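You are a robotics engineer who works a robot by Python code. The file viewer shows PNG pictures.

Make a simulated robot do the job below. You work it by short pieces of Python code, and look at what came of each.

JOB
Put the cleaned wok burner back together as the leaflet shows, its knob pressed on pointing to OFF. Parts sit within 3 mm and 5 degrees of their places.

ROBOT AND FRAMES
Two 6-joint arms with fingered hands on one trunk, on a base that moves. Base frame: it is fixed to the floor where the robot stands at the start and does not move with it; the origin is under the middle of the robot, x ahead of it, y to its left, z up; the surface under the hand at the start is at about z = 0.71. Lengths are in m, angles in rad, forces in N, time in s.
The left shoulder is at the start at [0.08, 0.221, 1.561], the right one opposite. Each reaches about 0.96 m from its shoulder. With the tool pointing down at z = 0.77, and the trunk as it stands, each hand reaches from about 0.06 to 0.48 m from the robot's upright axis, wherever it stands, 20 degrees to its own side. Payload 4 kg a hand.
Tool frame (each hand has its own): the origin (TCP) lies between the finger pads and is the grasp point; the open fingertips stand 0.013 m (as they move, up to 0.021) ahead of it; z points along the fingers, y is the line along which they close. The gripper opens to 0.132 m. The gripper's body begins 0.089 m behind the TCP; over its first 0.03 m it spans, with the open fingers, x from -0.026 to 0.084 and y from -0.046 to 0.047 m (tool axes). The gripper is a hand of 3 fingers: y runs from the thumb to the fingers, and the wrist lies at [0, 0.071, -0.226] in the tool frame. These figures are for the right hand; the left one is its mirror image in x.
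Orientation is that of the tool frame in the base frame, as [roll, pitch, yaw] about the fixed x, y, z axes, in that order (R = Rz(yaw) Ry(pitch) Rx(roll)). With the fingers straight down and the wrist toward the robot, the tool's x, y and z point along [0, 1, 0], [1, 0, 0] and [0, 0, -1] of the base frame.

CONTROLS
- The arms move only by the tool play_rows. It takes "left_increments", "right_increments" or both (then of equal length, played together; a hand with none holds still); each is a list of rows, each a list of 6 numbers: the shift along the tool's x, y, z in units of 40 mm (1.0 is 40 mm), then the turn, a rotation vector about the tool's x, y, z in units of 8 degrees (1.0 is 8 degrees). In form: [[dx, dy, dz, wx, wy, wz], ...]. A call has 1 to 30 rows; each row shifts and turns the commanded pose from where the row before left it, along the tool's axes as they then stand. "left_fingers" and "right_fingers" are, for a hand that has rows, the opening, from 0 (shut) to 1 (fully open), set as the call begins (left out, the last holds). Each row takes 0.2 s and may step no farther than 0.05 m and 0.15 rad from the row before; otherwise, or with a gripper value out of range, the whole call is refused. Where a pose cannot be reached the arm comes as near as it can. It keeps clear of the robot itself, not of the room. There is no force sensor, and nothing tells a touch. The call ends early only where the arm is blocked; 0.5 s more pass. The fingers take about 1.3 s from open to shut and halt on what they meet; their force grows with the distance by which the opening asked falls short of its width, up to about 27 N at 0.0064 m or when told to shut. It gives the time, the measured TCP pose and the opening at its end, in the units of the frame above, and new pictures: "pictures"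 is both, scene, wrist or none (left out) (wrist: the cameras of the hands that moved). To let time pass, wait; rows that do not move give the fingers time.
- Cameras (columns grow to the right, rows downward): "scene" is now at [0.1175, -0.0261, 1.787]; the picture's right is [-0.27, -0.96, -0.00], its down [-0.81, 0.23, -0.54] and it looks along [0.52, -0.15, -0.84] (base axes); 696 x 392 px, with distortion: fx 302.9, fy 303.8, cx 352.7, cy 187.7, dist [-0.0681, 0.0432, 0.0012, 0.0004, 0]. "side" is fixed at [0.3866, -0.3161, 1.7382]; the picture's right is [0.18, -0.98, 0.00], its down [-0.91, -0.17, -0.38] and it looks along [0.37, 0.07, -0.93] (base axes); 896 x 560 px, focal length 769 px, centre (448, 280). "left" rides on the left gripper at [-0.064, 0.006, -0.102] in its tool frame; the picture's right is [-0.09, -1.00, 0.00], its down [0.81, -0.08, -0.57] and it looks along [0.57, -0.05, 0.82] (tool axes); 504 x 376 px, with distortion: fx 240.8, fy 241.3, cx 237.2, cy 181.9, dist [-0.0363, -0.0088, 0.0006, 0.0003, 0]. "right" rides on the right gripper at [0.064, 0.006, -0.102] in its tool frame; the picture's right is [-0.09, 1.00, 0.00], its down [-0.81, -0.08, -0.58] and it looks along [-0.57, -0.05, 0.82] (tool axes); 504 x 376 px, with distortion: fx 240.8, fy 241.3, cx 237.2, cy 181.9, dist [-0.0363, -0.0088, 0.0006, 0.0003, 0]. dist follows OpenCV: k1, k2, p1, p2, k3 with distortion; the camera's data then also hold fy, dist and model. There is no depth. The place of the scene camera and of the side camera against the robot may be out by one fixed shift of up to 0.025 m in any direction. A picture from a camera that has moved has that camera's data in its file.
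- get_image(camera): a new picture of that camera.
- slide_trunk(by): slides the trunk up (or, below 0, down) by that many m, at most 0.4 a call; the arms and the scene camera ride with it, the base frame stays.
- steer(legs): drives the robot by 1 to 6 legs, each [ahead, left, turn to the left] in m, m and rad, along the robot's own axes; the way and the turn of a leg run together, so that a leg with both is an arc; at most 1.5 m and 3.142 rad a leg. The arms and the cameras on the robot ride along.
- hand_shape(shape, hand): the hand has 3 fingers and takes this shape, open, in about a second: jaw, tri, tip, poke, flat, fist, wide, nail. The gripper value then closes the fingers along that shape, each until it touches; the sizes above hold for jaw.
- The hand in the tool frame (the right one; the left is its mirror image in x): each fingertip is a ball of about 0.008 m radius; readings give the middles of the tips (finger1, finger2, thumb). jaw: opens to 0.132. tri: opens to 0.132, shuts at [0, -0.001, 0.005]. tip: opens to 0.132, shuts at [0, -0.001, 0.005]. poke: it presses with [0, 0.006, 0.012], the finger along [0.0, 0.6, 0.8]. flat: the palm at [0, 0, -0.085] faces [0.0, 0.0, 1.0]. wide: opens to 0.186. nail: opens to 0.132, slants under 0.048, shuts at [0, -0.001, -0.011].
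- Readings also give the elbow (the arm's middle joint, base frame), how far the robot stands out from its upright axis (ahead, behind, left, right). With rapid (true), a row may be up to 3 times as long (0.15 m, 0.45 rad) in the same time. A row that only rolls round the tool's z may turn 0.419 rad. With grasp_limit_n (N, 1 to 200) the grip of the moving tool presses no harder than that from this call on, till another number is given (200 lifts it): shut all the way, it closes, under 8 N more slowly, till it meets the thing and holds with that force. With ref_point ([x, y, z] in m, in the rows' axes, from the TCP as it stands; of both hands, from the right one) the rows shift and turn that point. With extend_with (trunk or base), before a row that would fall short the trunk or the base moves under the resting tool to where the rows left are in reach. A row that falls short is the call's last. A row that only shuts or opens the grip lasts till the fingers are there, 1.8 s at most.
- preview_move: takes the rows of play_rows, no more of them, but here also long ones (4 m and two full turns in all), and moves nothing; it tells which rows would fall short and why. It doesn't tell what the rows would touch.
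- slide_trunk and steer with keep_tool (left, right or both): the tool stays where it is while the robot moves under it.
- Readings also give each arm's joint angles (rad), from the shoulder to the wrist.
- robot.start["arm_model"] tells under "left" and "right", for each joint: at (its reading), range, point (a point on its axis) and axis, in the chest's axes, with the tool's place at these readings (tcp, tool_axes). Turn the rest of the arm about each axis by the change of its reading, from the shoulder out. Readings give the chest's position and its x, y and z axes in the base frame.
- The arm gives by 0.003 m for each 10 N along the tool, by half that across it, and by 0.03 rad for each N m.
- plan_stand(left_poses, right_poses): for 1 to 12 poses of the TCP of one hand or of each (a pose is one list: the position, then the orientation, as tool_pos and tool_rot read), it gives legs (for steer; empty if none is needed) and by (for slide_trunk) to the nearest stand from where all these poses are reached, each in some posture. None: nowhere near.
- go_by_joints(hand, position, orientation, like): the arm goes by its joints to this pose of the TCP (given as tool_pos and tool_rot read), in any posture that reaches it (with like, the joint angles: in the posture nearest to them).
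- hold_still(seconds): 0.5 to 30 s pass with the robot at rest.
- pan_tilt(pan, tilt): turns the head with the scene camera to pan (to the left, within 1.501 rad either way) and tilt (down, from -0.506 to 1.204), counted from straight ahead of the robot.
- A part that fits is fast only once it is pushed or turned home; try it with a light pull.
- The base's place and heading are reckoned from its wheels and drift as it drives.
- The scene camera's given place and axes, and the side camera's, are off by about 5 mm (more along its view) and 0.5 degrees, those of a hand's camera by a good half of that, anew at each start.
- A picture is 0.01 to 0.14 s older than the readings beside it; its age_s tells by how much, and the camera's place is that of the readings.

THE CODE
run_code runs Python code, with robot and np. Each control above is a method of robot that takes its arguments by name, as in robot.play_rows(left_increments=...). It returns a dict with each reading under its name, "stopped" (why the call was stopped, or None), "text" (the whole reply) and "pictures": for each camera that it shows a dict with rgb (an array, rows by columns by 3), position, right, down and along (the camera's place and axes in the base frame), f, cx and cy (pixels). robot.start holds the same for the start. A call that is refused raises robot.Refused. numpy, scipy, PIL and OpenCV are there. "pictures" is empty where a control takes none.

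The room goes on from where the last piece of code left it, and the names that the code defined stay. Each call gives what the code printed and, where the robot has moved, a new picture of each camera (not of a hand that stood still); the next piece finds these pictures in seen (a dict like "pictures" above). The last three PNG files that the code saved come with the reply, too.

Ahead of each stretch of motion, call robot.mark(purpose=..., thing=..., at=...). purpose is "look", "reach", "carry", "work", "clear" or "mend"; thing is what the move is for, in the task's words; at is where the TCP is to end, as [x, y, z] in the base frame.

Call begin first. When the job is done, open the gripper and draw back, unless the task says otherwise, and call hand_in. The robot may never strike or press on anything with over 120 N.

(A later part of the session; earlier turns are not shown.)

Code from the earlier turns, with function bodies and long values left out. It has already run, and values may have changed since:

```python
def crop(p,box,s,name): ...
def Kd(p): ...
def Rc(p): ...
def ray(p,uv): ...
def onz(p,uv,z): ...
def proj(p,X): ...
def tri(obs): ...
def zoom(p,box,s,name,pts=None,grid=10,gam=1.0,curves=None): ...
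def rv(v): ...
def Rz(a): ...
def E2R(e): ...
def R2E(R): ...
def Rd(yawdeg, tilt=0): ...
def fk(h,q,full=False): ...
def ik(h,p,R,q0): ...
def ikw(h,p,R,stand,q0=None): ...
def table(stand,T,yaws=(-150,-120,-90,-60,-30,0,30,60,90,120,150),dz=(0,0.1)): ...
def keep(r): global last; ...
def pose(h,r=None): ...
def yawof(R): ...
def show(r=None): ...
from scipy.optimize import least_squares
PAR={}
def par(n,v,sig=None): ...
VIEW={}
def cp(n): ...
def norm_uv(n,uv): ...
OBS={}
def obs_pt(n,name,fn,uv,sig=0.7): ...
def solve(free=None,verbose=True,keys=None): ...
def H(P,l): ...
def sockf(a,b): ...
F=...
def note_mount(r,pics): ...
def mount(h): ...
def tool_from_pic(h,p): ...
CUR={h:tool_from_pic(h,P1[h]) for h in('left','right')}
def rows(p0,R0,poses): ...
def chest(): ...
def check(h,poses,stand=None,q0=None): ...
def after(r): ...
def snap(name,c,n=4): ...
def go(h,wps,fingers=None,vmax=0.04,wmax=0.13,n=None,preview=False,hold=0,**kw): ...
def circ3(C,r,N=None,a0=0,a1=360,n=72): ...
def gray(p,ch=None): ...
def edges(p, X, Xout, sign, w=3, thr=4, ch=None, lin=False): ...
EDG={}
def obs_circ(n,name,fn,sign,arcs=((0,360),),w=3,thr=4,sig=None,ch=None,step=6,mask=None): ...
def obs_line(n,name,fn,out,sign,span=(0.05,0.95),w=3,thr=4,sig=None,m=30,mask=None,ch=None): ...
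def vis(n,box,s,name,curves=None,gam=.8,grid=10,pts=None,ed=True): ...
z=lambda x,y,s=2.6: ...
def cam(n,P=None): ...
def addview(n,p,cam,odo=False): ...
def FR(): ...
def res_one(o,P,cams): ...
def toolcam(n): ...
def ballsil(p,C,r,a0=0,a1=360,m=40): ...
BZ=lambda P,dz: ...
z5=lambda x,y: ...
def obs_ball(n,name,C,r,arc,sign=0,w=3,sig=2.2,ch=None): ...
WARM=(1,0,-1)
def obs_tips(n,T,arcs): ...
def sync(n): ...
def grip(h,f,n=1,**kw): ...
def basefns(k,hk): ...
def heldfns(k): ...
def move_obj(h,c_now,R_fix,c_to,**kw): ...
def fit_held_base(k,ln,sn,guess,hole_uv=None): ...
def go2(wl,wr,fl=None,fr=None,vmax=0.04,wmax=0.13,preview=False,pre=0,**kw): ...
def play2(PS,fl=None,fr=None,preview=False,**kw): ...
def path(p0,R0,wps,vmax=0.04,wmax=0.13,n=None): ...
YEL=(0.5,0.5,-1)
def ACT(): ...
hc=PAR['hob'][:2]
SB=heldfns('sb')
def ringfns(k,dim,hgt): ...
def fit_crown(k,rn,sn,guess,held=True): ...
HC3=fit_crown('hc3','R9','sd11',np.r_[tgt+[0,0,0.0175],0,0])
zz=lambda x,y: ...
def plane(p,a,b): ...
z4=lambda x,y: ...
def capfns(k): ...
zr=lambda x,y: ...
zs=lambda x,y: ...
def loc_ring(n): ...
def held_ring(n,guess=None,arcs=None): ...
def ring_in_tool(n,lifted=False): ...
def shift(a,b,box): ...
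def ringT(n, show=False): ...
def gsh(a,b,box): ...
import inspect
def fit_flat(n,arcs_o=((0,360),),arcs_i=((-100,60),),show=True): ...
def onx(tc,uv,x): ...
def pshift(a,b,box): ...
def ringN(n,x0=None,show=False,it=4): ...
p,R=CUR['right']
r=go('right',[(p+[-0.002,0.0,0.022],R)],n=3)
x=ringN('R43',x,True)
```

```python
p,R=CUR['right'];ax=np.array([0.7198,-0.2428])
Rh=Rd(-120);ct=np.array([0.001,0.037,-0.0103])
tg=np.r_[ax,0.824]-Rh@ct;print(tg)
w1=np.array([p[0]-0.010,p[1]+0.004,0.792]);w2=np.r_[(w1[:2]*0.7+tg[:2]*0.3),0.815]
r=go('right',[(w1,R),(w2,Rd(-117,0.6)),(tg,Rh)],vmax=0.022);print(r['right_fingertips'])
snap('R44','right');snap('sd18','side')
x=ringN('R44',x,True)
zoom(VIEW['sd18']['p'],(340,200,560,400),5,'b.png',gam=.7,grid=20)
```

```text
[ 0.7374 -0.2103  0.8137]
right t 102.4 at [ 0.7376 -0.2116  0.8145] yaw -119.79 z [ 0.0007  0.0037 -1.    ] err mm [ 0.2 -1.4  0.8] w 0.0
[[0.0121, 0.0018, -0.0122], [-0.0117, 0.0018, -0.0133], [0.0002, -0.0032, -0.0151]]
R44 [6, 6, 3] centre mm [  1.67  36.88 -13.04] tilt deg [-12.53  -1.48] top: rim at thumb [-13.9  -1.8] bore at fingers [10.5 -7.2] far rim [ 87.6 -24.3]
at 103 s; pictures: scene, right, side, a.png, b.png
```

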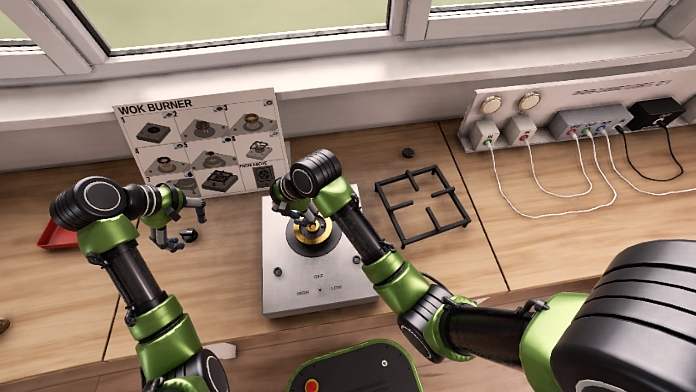

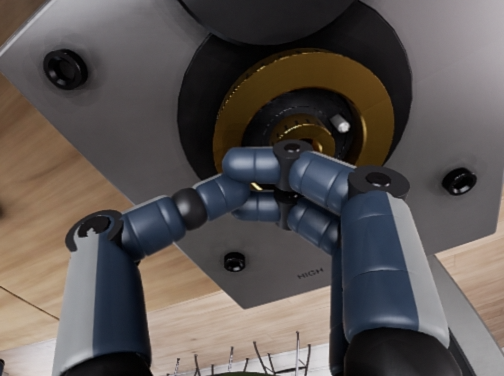

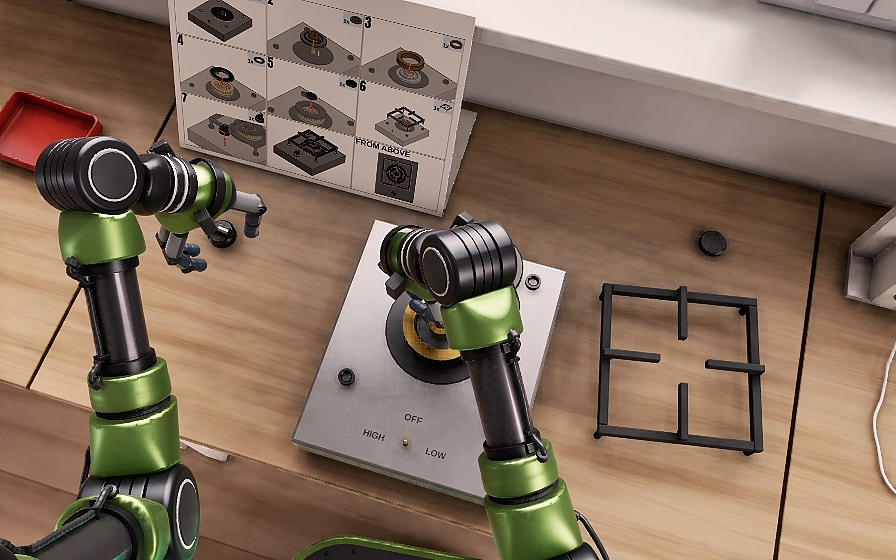

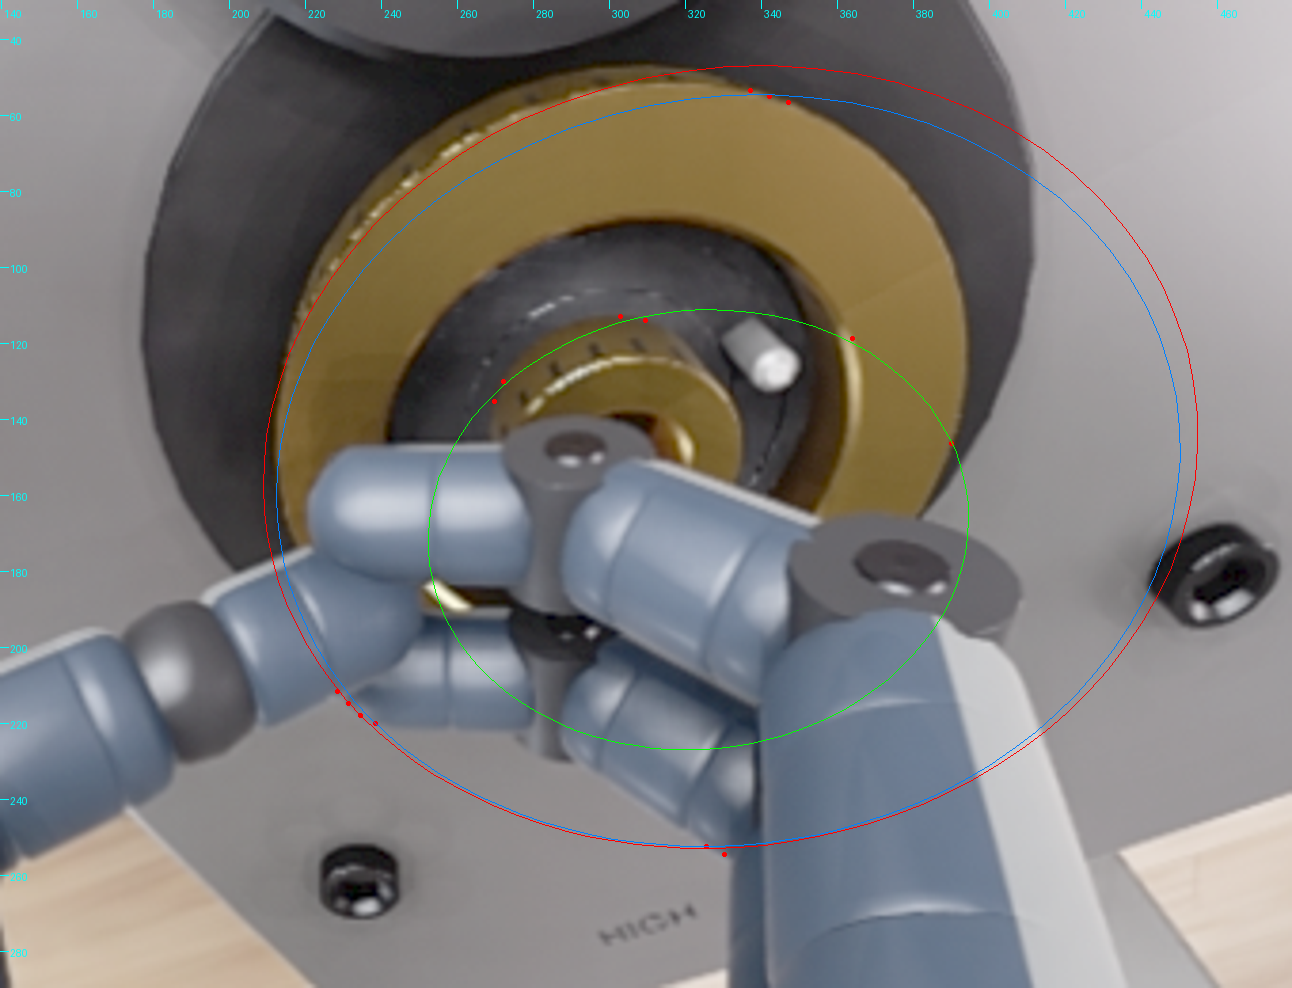

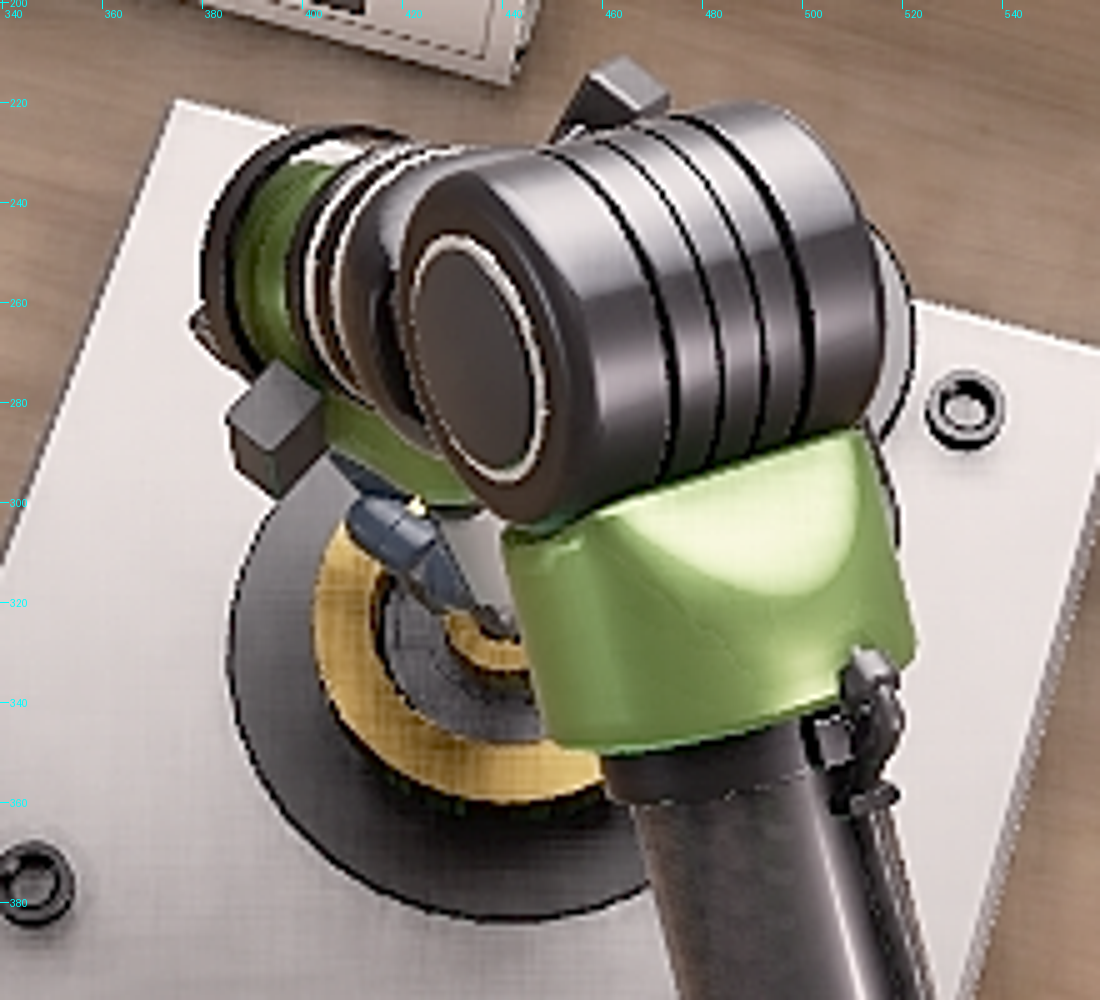

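```python
snap('sc4','scene');snap('R44b','right',10)
zoom(VIEW['R44b']['p'],(130,0,420,130),4.6,'a.png',gam=.6,grid=20)
zoom(VIEW['sc4']['p'],(255,145,385,265),9,'b.png',gam=.8,grid=10)
p=cp('R44b');ps=cp('sd18')
P=[onz(p,uv,0.776) for uv in [(180,0),(200,20),(230,37),(268,44),(300,40),(335,22),(358,0)]]+[onz(ps,uv,0.776) for uv in [(514,244.5),(520,254),(522.5,267),(521,279),(516,289)]]
P=np.array(P);print(P)
s=least_squares(lambda x:np.linalg.norm(P[:,:2]-x,axis=1)-0.052,[0.82,-0.29]);print(s.x,np.round(s.fun*1000,1))
Hm=Rz(-0.115)[:2,:2];print('local',Hm.T@(s.x-hc))
```

```text
[[ 0.8127 -0.2313  0.776 ]
 [ 0.8007 -0.2337  0.776 ]
 [ 0.7861 -0.2414  0.776 ]
 [ 0.7722 -0.2555  0.776 ]
 [ 0.7644 -0.27    0.776 ]
 [ 0.7617 -0.2882  0.776 ]
 [ 0.7641 -0.3013  0.776 ]
 [ 0.854  -0.3183  0.776 ]
 [ 0.8413 -0.3284  0.776 ]
 [ 0.8229 -0.3345  0.776 ]
 [ 0.8052 -0.3349  0.776 ]
 [ 0.7897 -0.3304  0.776 ]]
[ 0.8142 -0.2841] [ 0.9  0.2 -0.8 -1.2 -0.2  0.7  1.   0.5 -0.1 -0.9 -0.4  0.4]
local [ 0.0985 -0.0309]
at 108 s; pictures: a.png, b.png
```

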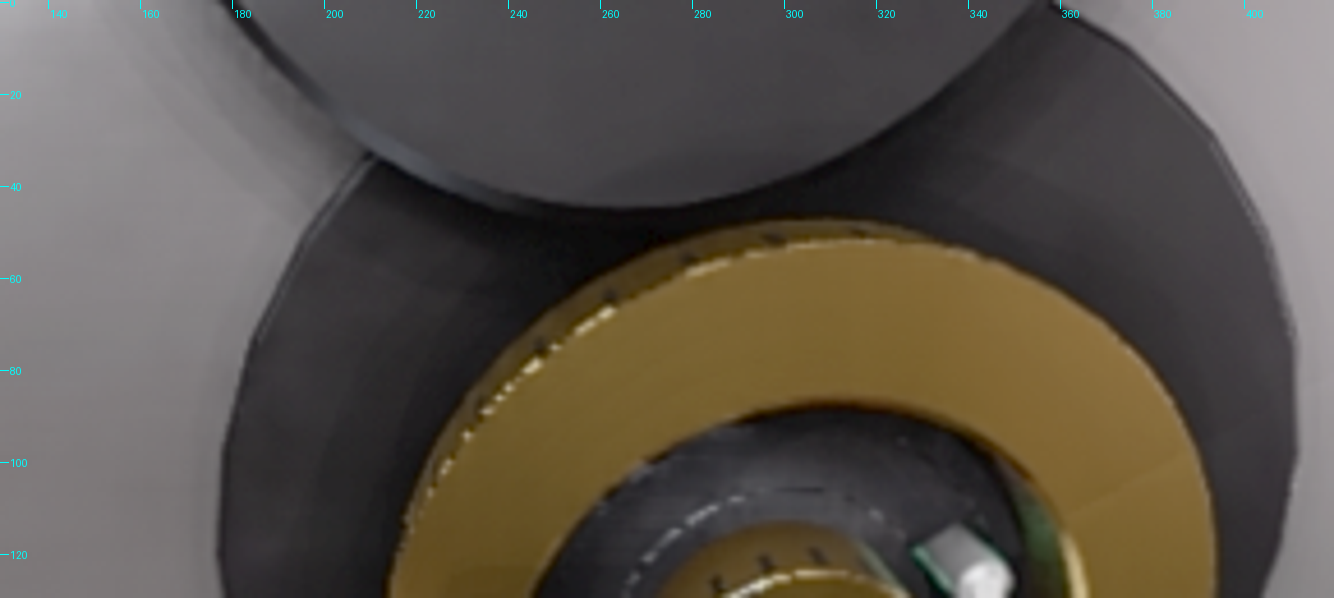

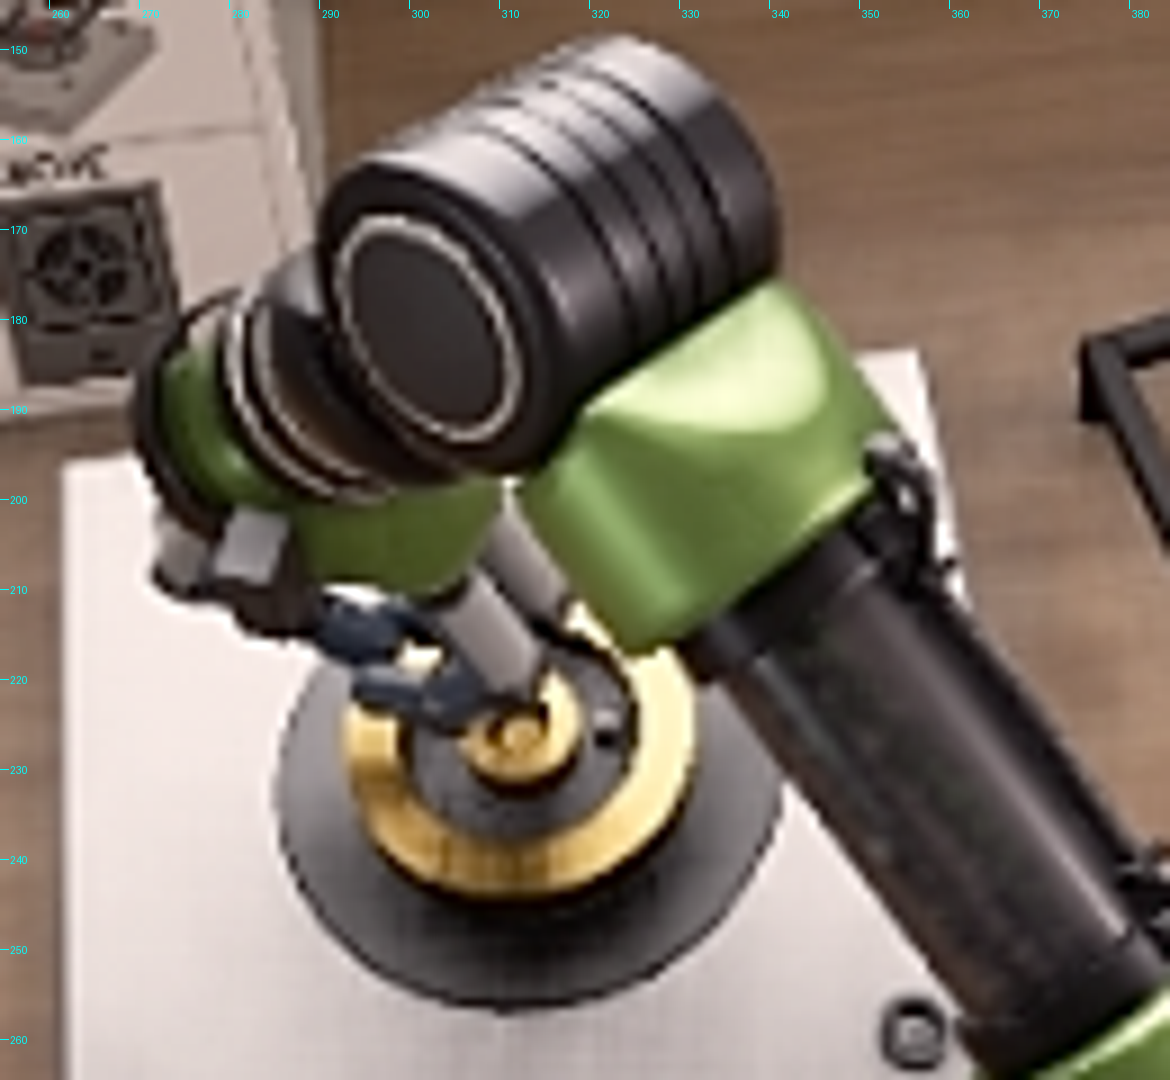

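```python
rc=np.array([0.8142,-0.2841])
for yw in (-141.6,):
  for yh in (-141.6,-135,-130):
    print(yw,yh)
    go('right',[(np.r_[0.76,-0.24,0.84],Rd(-128)),(np.r_[rc,0.83],Rd(yw,-3)),(np.r_[rc,0.781],Rd(yw,-3)),(np.r_[rc,0.82],Rd(yw,-3)),(np.r_[ax,0.82],Rd(yh,-2)),(np.r_[ax,0.80],Rd(yh,-2))],preview=True)
print([ (j['range']) for j in robot.start['arm_model']['right']['joints']] if 'joints' in robot.start['arm_model']['right'] else robot.start['arm_model']['right'])
```

```text
-141.6 -141.6
10 rows ([0.37, 0.3, 0.24, 0.2, 0.22, 0.2, 0.15, 0.08, 0.05, 0.05], array([-0.4587,  0.0921,  0.    ,  1.9269,  0.1328, -1.3699,  2.9513]))
every row is in reach
right fingertips at the last pose, as now bent (base frame): [[0.725, -0.252, 0.812], [0.71, -0.233, 0.812], [0.721, -0.239, 0.814]]
-141.6 -135
10 rows ([0.37, 0.3, 0.24, 0.2, 0.22, 0.2, 0.19, 0.17, 0.16, 0.17], array([-0.4412,  0.097 ,  0.    ,  1.9207,  0.2134, -1.3891,  2.8311]))
every row is in reach
right fingertips at the last pose, as now bent (base frame): [[0.726, -0.251, 0.812], [0.709, -0.234, 0.812], [0.721, -0.239, 0.814]]
-141.6 -130
10 rows ([0.37, 0.3, 0.24, 0.2, 0.22, 0.2, 0.22, 0.24, 0.25, 0.26], array([-0.4285,  0.1023,  0.    ,  1.9142,  0.2719, -1.4093,  2.742 ]))
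every row is in reach
right fingertips at the last pose, as now bent (base frame): [[0.727, -0.25, 0.812], [0.708, -0.234, 0.812], [0.721, -0.238, 0.814]]
{'at': [0.59359, 0.49585, 0.0, 0.9437, -0.40823, -2.01132, -0.65991], 'range': [[-1.8675, 1.8675], [-1.15192, 2.16421], [0.0, 0.0], [0.03491, 2.56563], [-2.86234, 2.86234], [-2.00713, 2.00713], [-3.00197, 3.00197]], 'point': [[0.0749, -0.2182, 0.1043], [0.0752, -0.2184, 0.0007], [0.1199, -0.2485, -0.0981], [0.2517, -0.3373, -0.3104], [0.3377, -0.3953, -0.3619], [0.5289, -0.5244, -0.3916], [0.4842, -0.5245, -0.4454]], 'axis': [[0.0031, -0.0016, -1.0], [-0.5594, -0.8289, -0.0004], [0.0, 0.0, 0.0], [-0.5594, -0.8289, -0.0004], [0.8222, -0.5548, -0.1275], [-0.4716, -0.7892, 0.3933], [-0.6389, -0.0016, -0.7692]], 'slides': [False, False, False, False, False, False, False], 'tcp': [0.4593, -0.5248, -0.6176], 'tool_axes': [[0.0001, 1.0, -0.0021], [1.0, 0.0, 0.005], [0.005, -0.0021, -1.0]]}
at 110 s; pictures: scene, side
```

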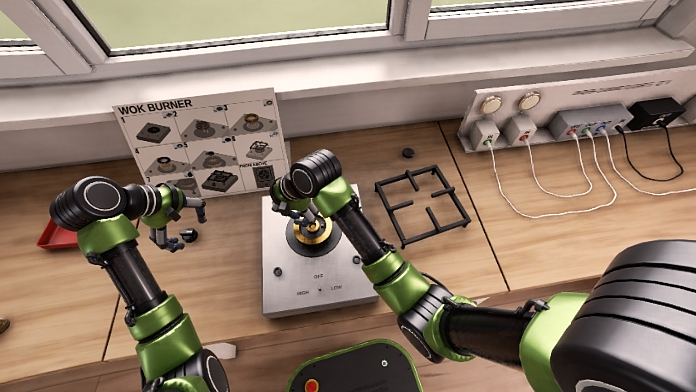

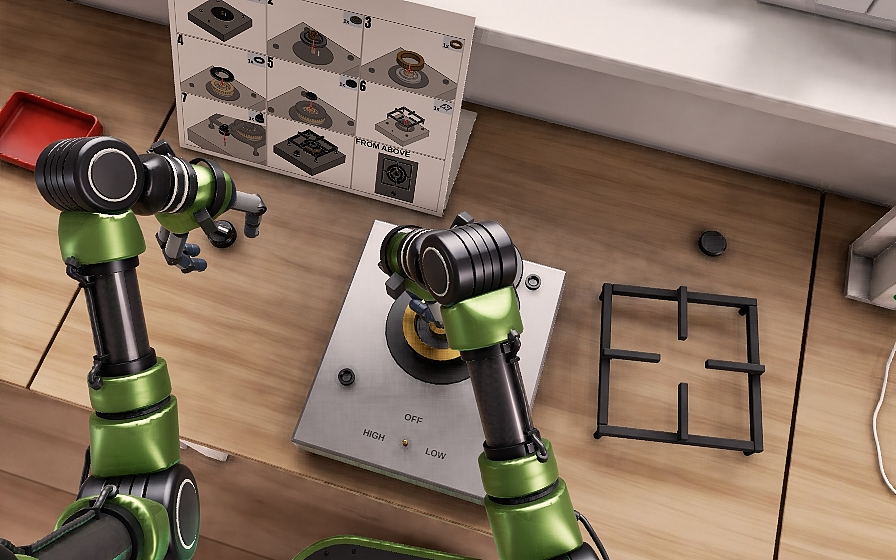

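```python
robot.mark(purpose='mend',thing='ring cap',at=[float(rc[0]),float(rc[1]),0.78])
r=go('right',[(np.r_[0.755,-0.228,0.832],Rd(-125)),(np.r_[rc,0.822],Rd(-141.6,-3))],fingers=1.0,vmax=0.025)
r=after(robot.hand_shape(shape='jaw',hand='right'))
snap('R45','right');snap('sd19','side')
zoom(VIEW['R45']['p'],(0,0,504,376),2.6,'a.png',gam=.6,grid=20)
zoom(VIEW['sd19']['p'],(380,200,580,380),6,'b.png',gam=.7,grid=20);print(CUR['right'],r['time'])
```

```text
right t 112.1 at [ 0.814  -0.282   0.8231] yaw -141.84 z [-0.0443 -0.0371 -0.9983] err mm [-0.2  2.1  1.1] w 0.1318
(array([ 0.8141, -0.2821,  0.823 ]), array([[ 0.6172, -0.7856, -0.0436],
       [-0.7868, -0.6161, -0.0374],
       [ 0.0025,  0.0574, -0.9983]])) 113.0
at 113 s; pictures: scene, right, side, a.png, b.png
```

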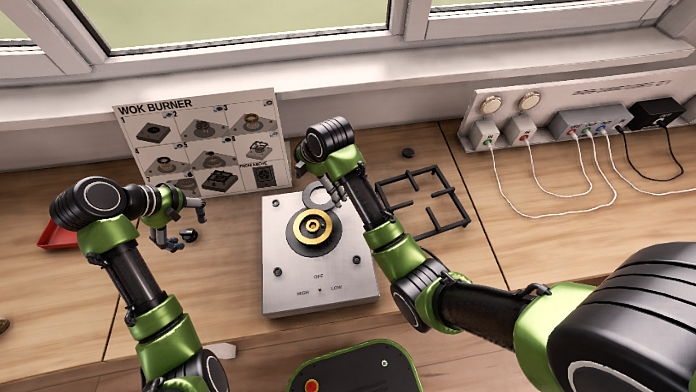

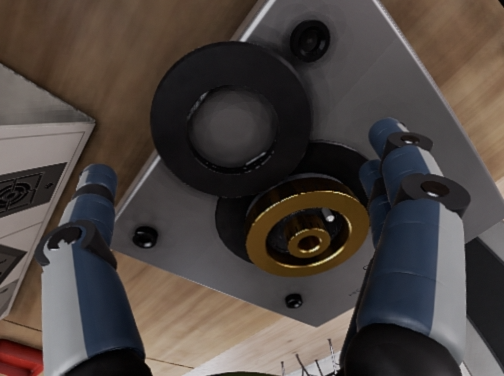

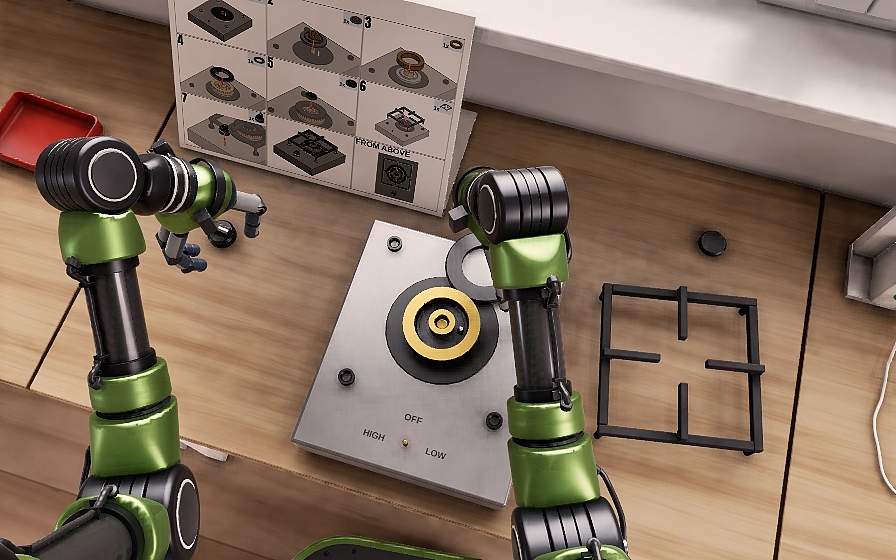

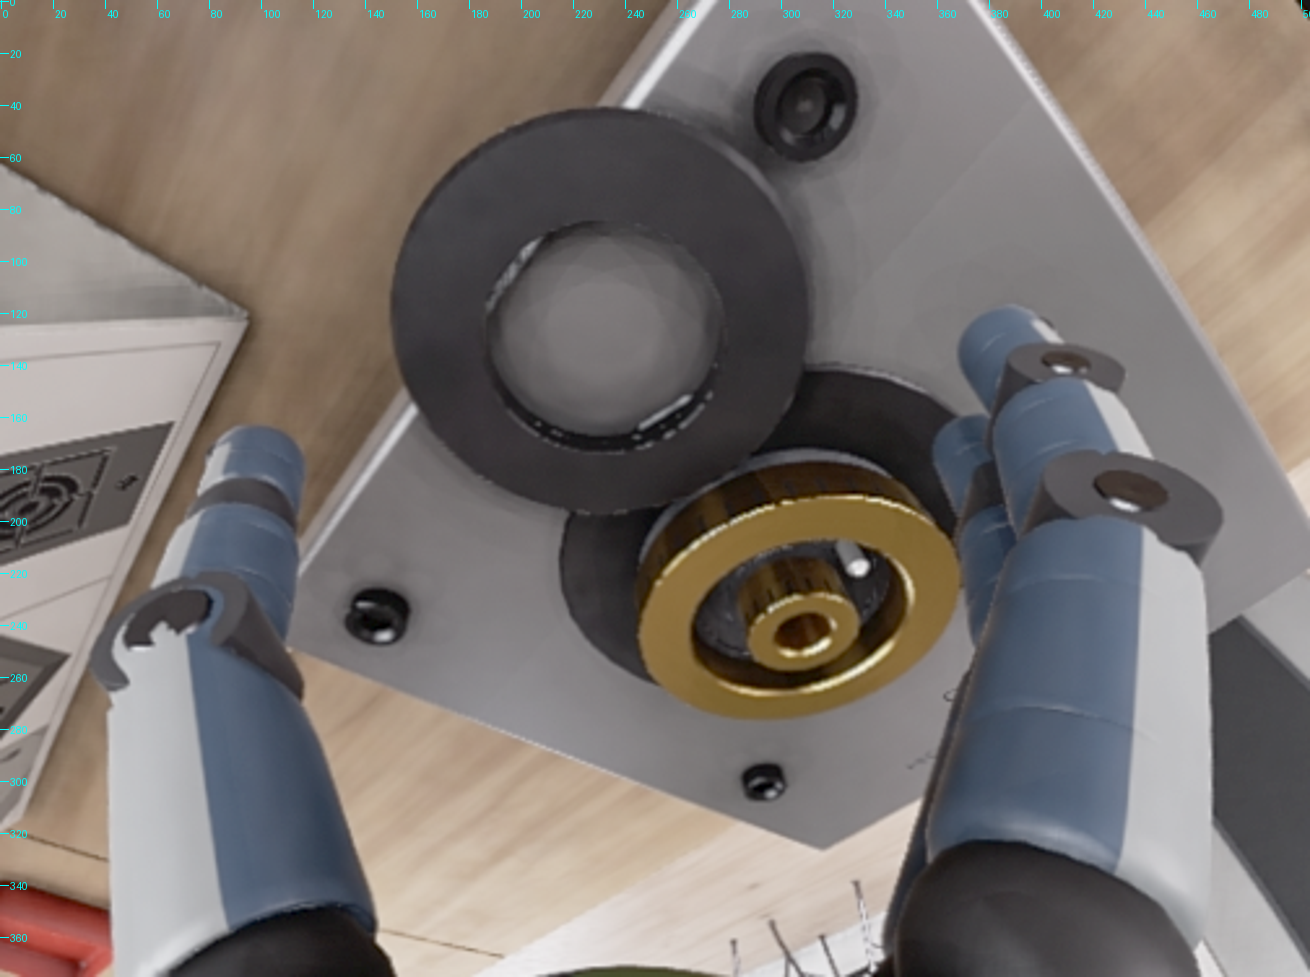

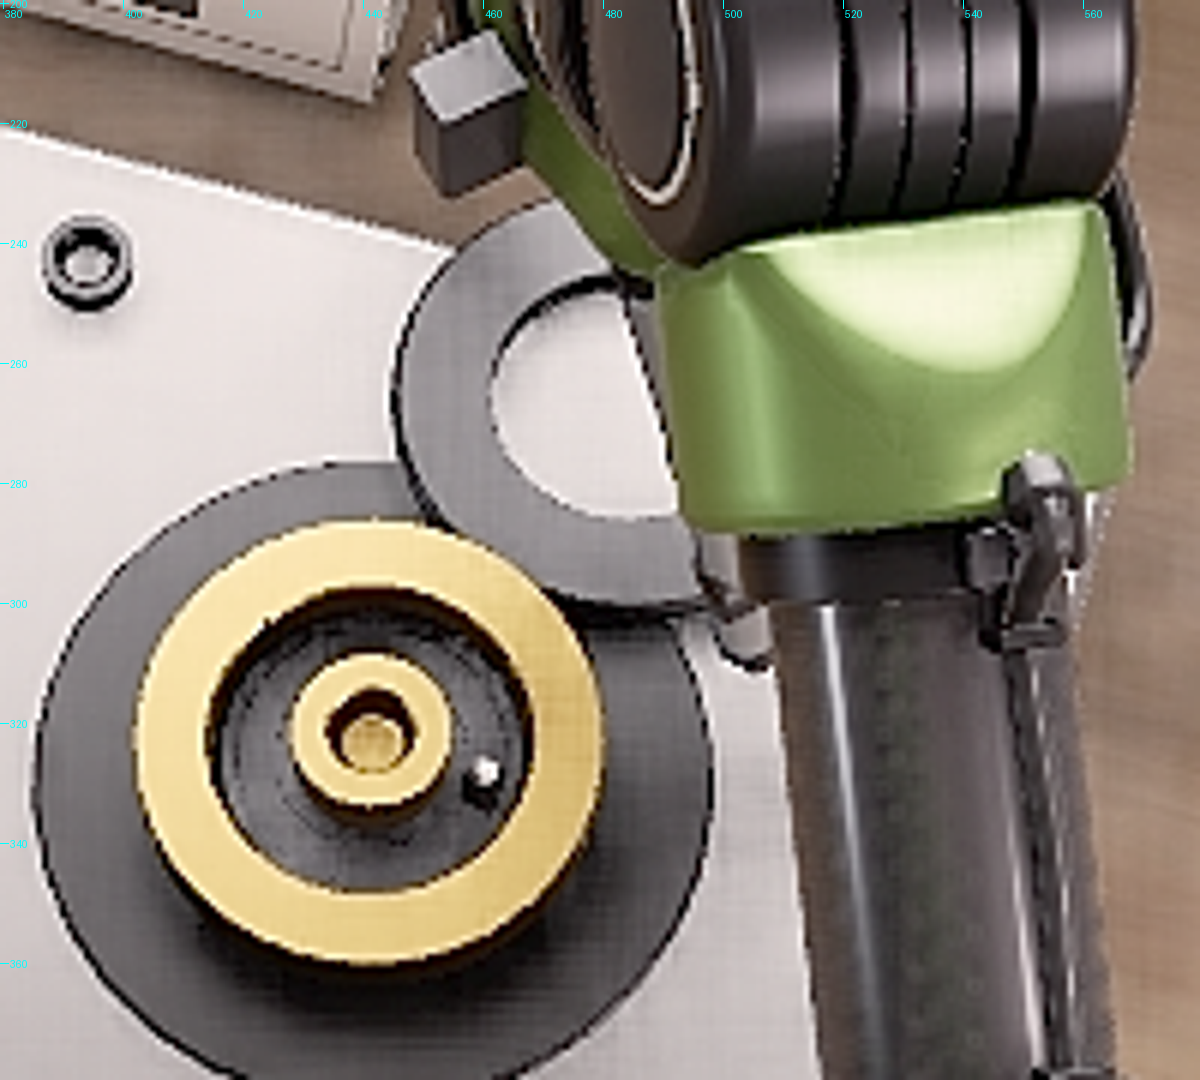

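```python
print(F.keys(),{k:F[k](PAR) for k in F if k in('disc','sFR','sFL')},{k:HC3[k](PAR) for k in HC3},{k:SB[k](PAR) for k in SB})
print(sorted({k[1] for k in OBS}))
print([ (k,OBS[k][0]) for k in OBS if k[0] in('R20','R19','R18','R17')])
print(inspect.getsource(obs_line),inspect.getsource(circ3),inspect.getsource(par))
cur=[circ3(*HC3[k](PAR)) for k in HC3]+[circ3(*SB['top'](PAR)),circ3(*F['disc'](PAR))]
vis('R45',(120,10,400,320),3.8,'a.png',gam=.6,grid=20,curves=cur);
```

```text
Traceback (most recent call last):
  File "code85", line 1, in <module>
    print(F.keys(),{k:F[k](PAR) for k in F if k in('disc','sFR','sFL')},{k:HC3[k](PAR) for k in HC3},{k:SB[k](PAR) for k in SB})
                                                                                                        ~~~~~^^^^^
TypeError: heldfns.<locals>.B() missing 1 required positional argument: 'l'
at 113 s; pictures: none, as the robot has not moved
```

```python
print(F.keys(),{k:F[k](PAR) for k in F if k in('disc','sFR','sFL')},{k:HC3[k](PAR) for k in HC3},SB.keys(),SB['top'](PAR))
print(sorted({k[1] for k in OBS}))
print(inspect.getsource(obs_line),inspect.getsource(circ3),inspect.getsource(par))
cur=[circ3(*HC3[k](PAR)) for k in ('o','i')]+[circ3(*SB['top'](PAR)),circ3(*F['disc'](PAR))]
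vis('R45',(120,10,400,320),3.8,'a.png',gam=.6,grid=20,curves=cur);
```

```text
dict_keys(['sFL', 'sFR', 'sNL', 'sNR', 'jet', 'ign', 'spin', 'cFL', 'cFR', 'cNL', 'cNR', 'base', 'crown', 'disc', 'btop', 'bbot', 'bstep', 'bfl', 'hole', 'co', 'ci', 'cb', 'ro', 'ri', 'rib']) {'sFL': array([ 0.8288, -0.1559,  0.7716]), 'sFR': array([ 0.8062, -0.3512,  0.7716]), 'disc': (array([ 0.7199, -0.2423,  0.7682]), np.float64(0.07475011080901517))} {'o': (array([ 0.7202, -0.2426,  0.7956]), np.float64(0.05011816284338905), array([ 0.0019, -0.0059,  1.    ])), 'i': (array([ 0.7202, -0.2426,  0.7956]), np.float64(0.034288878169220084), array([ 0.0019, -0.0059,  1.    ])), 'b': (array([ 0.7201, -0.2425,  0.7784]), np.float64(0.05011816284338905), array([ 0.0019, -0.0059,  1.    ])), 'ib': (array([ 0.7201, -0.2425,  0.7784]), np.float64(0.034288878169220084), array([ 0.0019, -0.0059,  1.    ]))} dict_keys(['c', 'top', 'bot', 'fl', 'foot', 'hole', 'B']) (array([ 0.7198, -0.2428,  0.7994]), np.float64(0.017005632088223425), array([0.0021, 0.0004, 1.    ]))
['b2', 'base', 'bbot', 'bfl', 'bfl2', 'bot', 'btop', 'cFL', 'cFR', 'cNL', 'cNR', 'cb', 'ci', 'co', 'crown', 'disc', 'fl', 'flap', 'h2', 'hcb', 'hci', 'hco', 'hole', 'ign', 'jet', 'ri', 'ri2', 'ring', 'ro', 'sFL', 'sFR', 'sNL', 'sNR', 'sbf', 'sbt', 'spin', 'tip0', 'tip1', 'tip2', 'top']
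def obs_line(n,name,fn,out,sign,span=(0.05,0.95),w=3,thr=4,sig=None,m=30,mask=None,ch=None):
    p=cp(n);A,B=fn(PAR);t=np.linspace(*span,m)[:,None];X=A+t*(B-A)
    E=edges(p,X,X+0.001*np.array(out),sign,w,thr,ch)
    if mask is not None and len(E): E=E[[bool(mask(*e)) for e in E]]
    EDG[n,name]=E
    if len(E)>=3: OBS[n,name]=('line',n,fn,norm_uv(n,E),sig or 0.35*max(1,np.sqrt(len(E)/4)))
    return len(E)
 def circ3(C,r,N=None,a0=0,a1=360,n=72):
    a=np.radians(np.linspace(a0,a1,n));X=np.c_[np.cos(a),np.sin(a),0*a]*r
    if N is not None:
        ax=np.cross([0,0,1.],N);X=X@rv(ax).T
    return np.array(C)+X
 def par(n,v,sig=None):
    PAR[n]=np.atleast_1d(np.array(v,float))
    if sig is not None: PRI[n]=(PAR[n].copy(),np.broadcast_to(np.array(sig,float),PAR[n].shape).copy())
at 113 s; pictures: a.png
```

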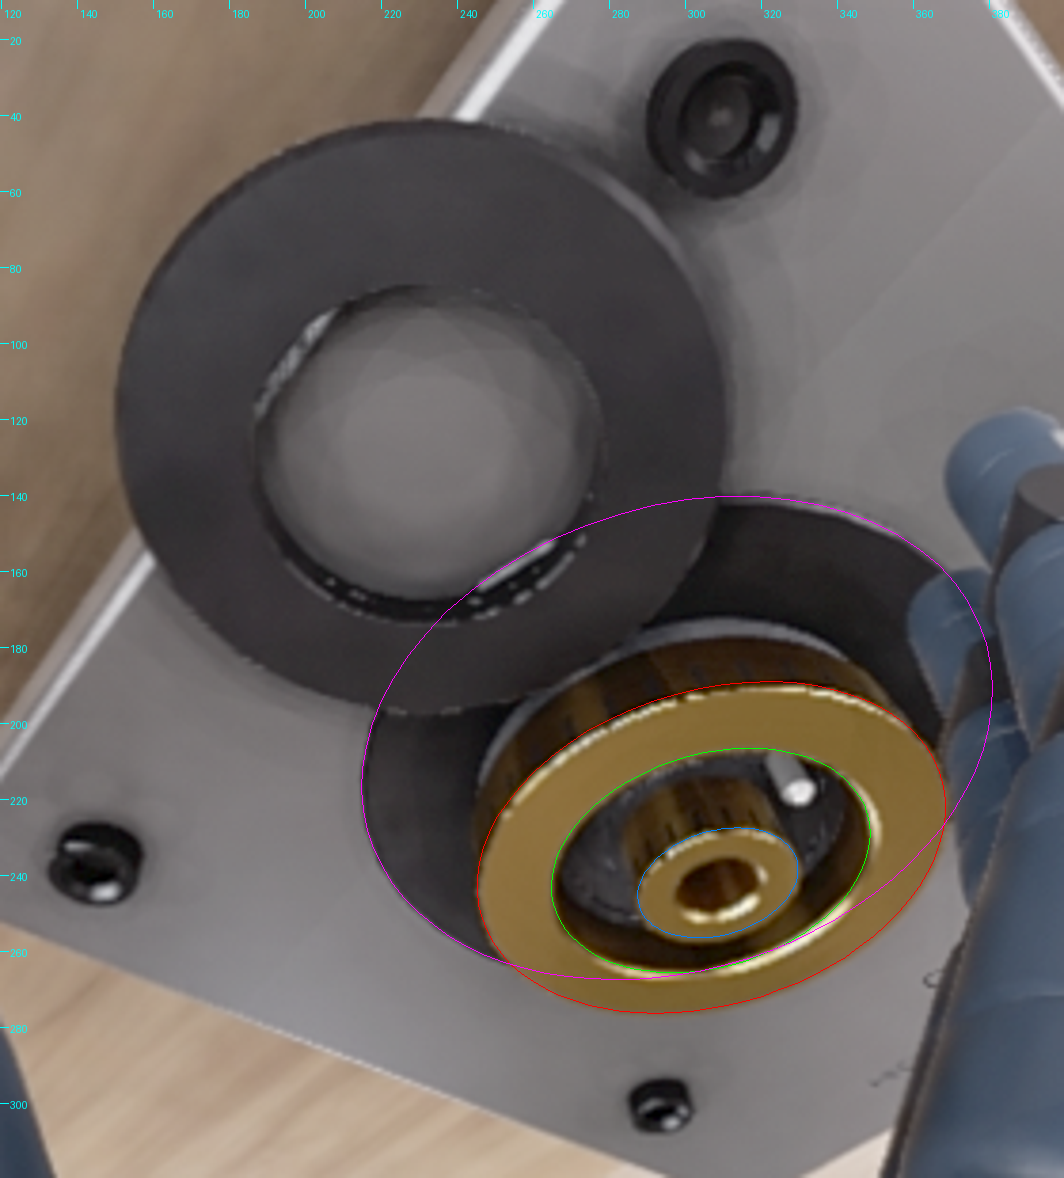

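```python
def fit_view(n,arcs_d,arcs_c,arcs_t=((0,360),)):
    for it in range(2):
        c=[obs_circ(n,'disc',F['disc'],1,arcs=arcs_d,w=3,thr=2),obs_circ(n,'hco',HC3['o'],-1,arcs=arcs_c,w=3,thr=2,ch=YEL),obs_circ(n,'hci',HC3['i'],1,arcs=arcs_c,w=3,thr=2,ch=YEL)]
        solve(['v_'+n],False,keys=lambda q:q[0]==n and q[1] in('disc','hco','hci'))
    print(n,c,PAR['v_'+n])
fit_view('R45',((30,110),(-100,-55)),((100,250),))
par('ring3',[0.814,-0.284,0.778,0,0])
def R3(k):
    def f(P):
        x=P['ring3'];N=rv([x[3],x[4],0])@np.array([0,0,1.])
        return {'o':(x[:3]-0.0017*N,0.0522,N),'i':(x[:3],0.0304,N),'t':(x[:3],0.050,N),'ib':(x[:3]-0.0093*N,0.0304,N)}[k]
    return f
PAR['ring3'][4]=0.03
for it in range(3):
    w=4-it
    c=[obs_circ('R45','r3o',R3('o'),1,arcs=((-50,30),),w=w,thr=1.5,ch=WARM),obs_circ('R45','r3o2',R3('o'),1,arcs=((-130,-85),(75,115)),w=w,thr=1.5),obs_circ('R45','r3ib',R3('ib'),-1,arcs=((60,140),),w=w,thr=2),
       obs_circ('sd19','r3i',R3('i'),-1,arcs=((85,185),),w=2,thr=2),obs_circ('sd19','r3t',R3('t'),-1,arcs=((50,110),(170,200)),w=2,thr=2),obs_circ('sd18','r3t',R3('t'),-1,arcs=((-110,-55),),w=2,thr=2),
       obs_circ('R44b','r3t',R3('t'),-1,arcs=((155,200),),w=w,thr=1.0)]
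    solve(['ring3'],it==2,keys=lambda q:q[1].startswith('r3'))
print(c)
cur=[circ3(*R3(k)(PAR)) for k in('o','i','t','ib')]
vis('R45',(130,20,380,290),4,'a.png',gam=.6,grid=20,curves=cur);vis('sd19',(430,220,530,320),10,'b.png',gam=.7,curves=cur);vis('R44b',(130,0,420,130),4.6,'c.png',gam=.6,grid=20,curves=cur);
```

```text
R45 [17, 25, 25] [ 0.0002 -0.0002 -0.0001 -0.0002 -0.0005  0.0001]
ring3 [ 0.8142 -0.2826  0.7826 -0.0712 -0.0491] +- [0.1 0.1 0.3 6.8 8.7]
R45/r3o2 0.83; R45/r3ib 0.71; sd19/r3i 0.51; sd19/r3t 0.29; sd18/r3t 0.64; R44b/r3t 0.46; R45/r3o 1.11
[3, 11, 13, 16, 15, 9, 6]
at 113 s; pictures: a.png, b.png, c.png
```

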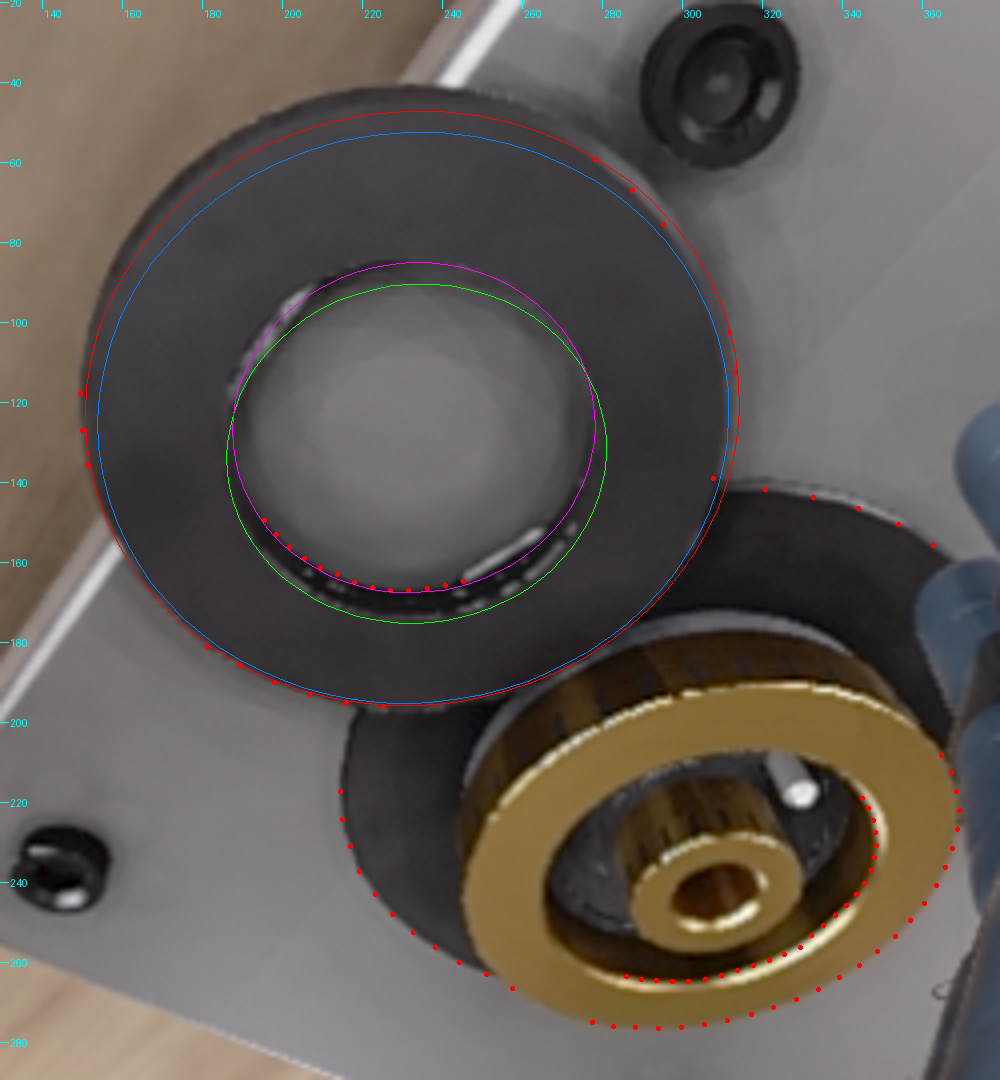

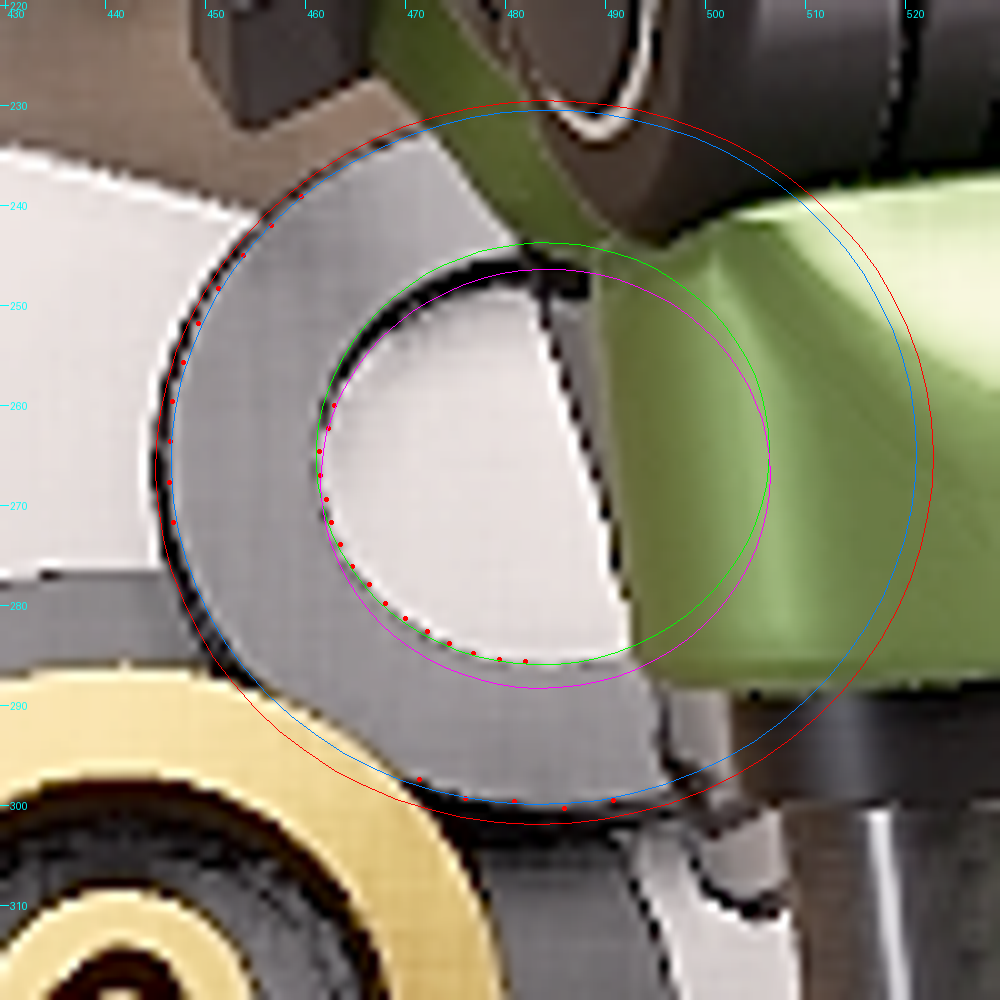

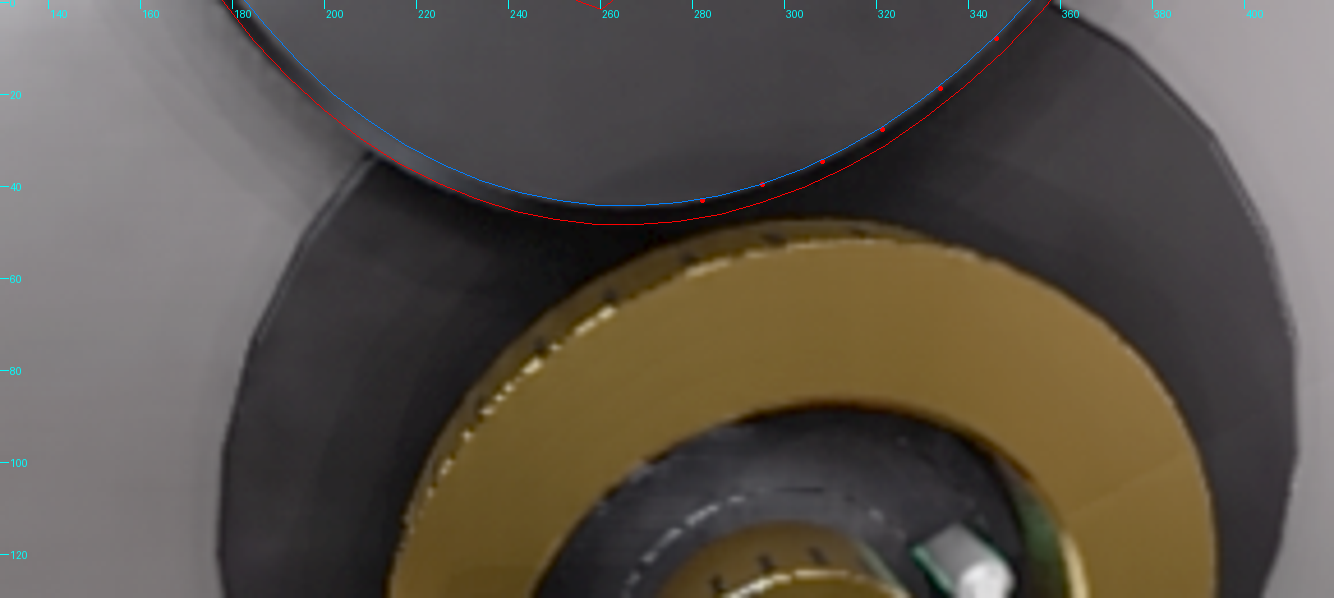

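```python
for q in list(OBS):
    if q[1].startswith('r3'): OBS.pop(q);EDG.pop(q,None)
PAR['ring3'][:]=[0.8145,-0.2845,0.779,0.01,0.035]
for it in range(3):
    w=4-it
    c=[obs_circ('R45','r3o',R3('o'),1,arcs=((-55,60),),w=w,thr=1.5),obs_circ('R45','r3o2',R3('o'),1,arcs=((-140,-100),(70,115)),w=w,thr=1.5),obs_circ('R45','r3ib',R3('ib'),-1,arcs=((60,140),),w=w,thr=2),
       obs_circ('sd19','r3i',R3('i'),1,arcs=((0,70),),w=2,thr=2),obs_circ('sd19','r3t',R3('t'),-1,arcs=((50,110),(170,200)),w=2,thr=2),obs_circ('sd18','r3t',R3('t'),-1,arcs=((-110,-55),),w=2,thr=2),
       obs_circ('R44b','r3t',R3('t'),-1,arcs=((155,200),),w=w+1,thr=1.0)]
    solve(['ring3'],it==2,keys=lambda q:q[1].startswith('r3'))
print(c)
cur=[circ3(*R3(k)(PAR)) for k in('o','i','t','ib')]
vis('R45',(130,20,380,290),4,'a.png',gam=.6,grid=20,curves=cur);vis('sd19',(430,220,530,320),10,'b.png',gam=.7,curves=cur);vis('R44b',(130,0,420,130),4.6,'c.png',gam=.6,grid=20,curves=cur);
```

```text
ring3 [ 0.8142 -0.2832  0.7813 -0.0273 -0.0419] +- [0.1 0.1 0.2 6.8 7.8]
R45/r3o 2.03; R45/r3o2 0.34; R45/r3ib 0.48; sd19/r3i 0.71; sd19/r3t 0.45; sd18/r3t 0.28; R44b/r3t 0.93
[9, 10, 13, 11, 15, 9, 4]
at 113 s; pictures: a.png, b.png, c.png
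```

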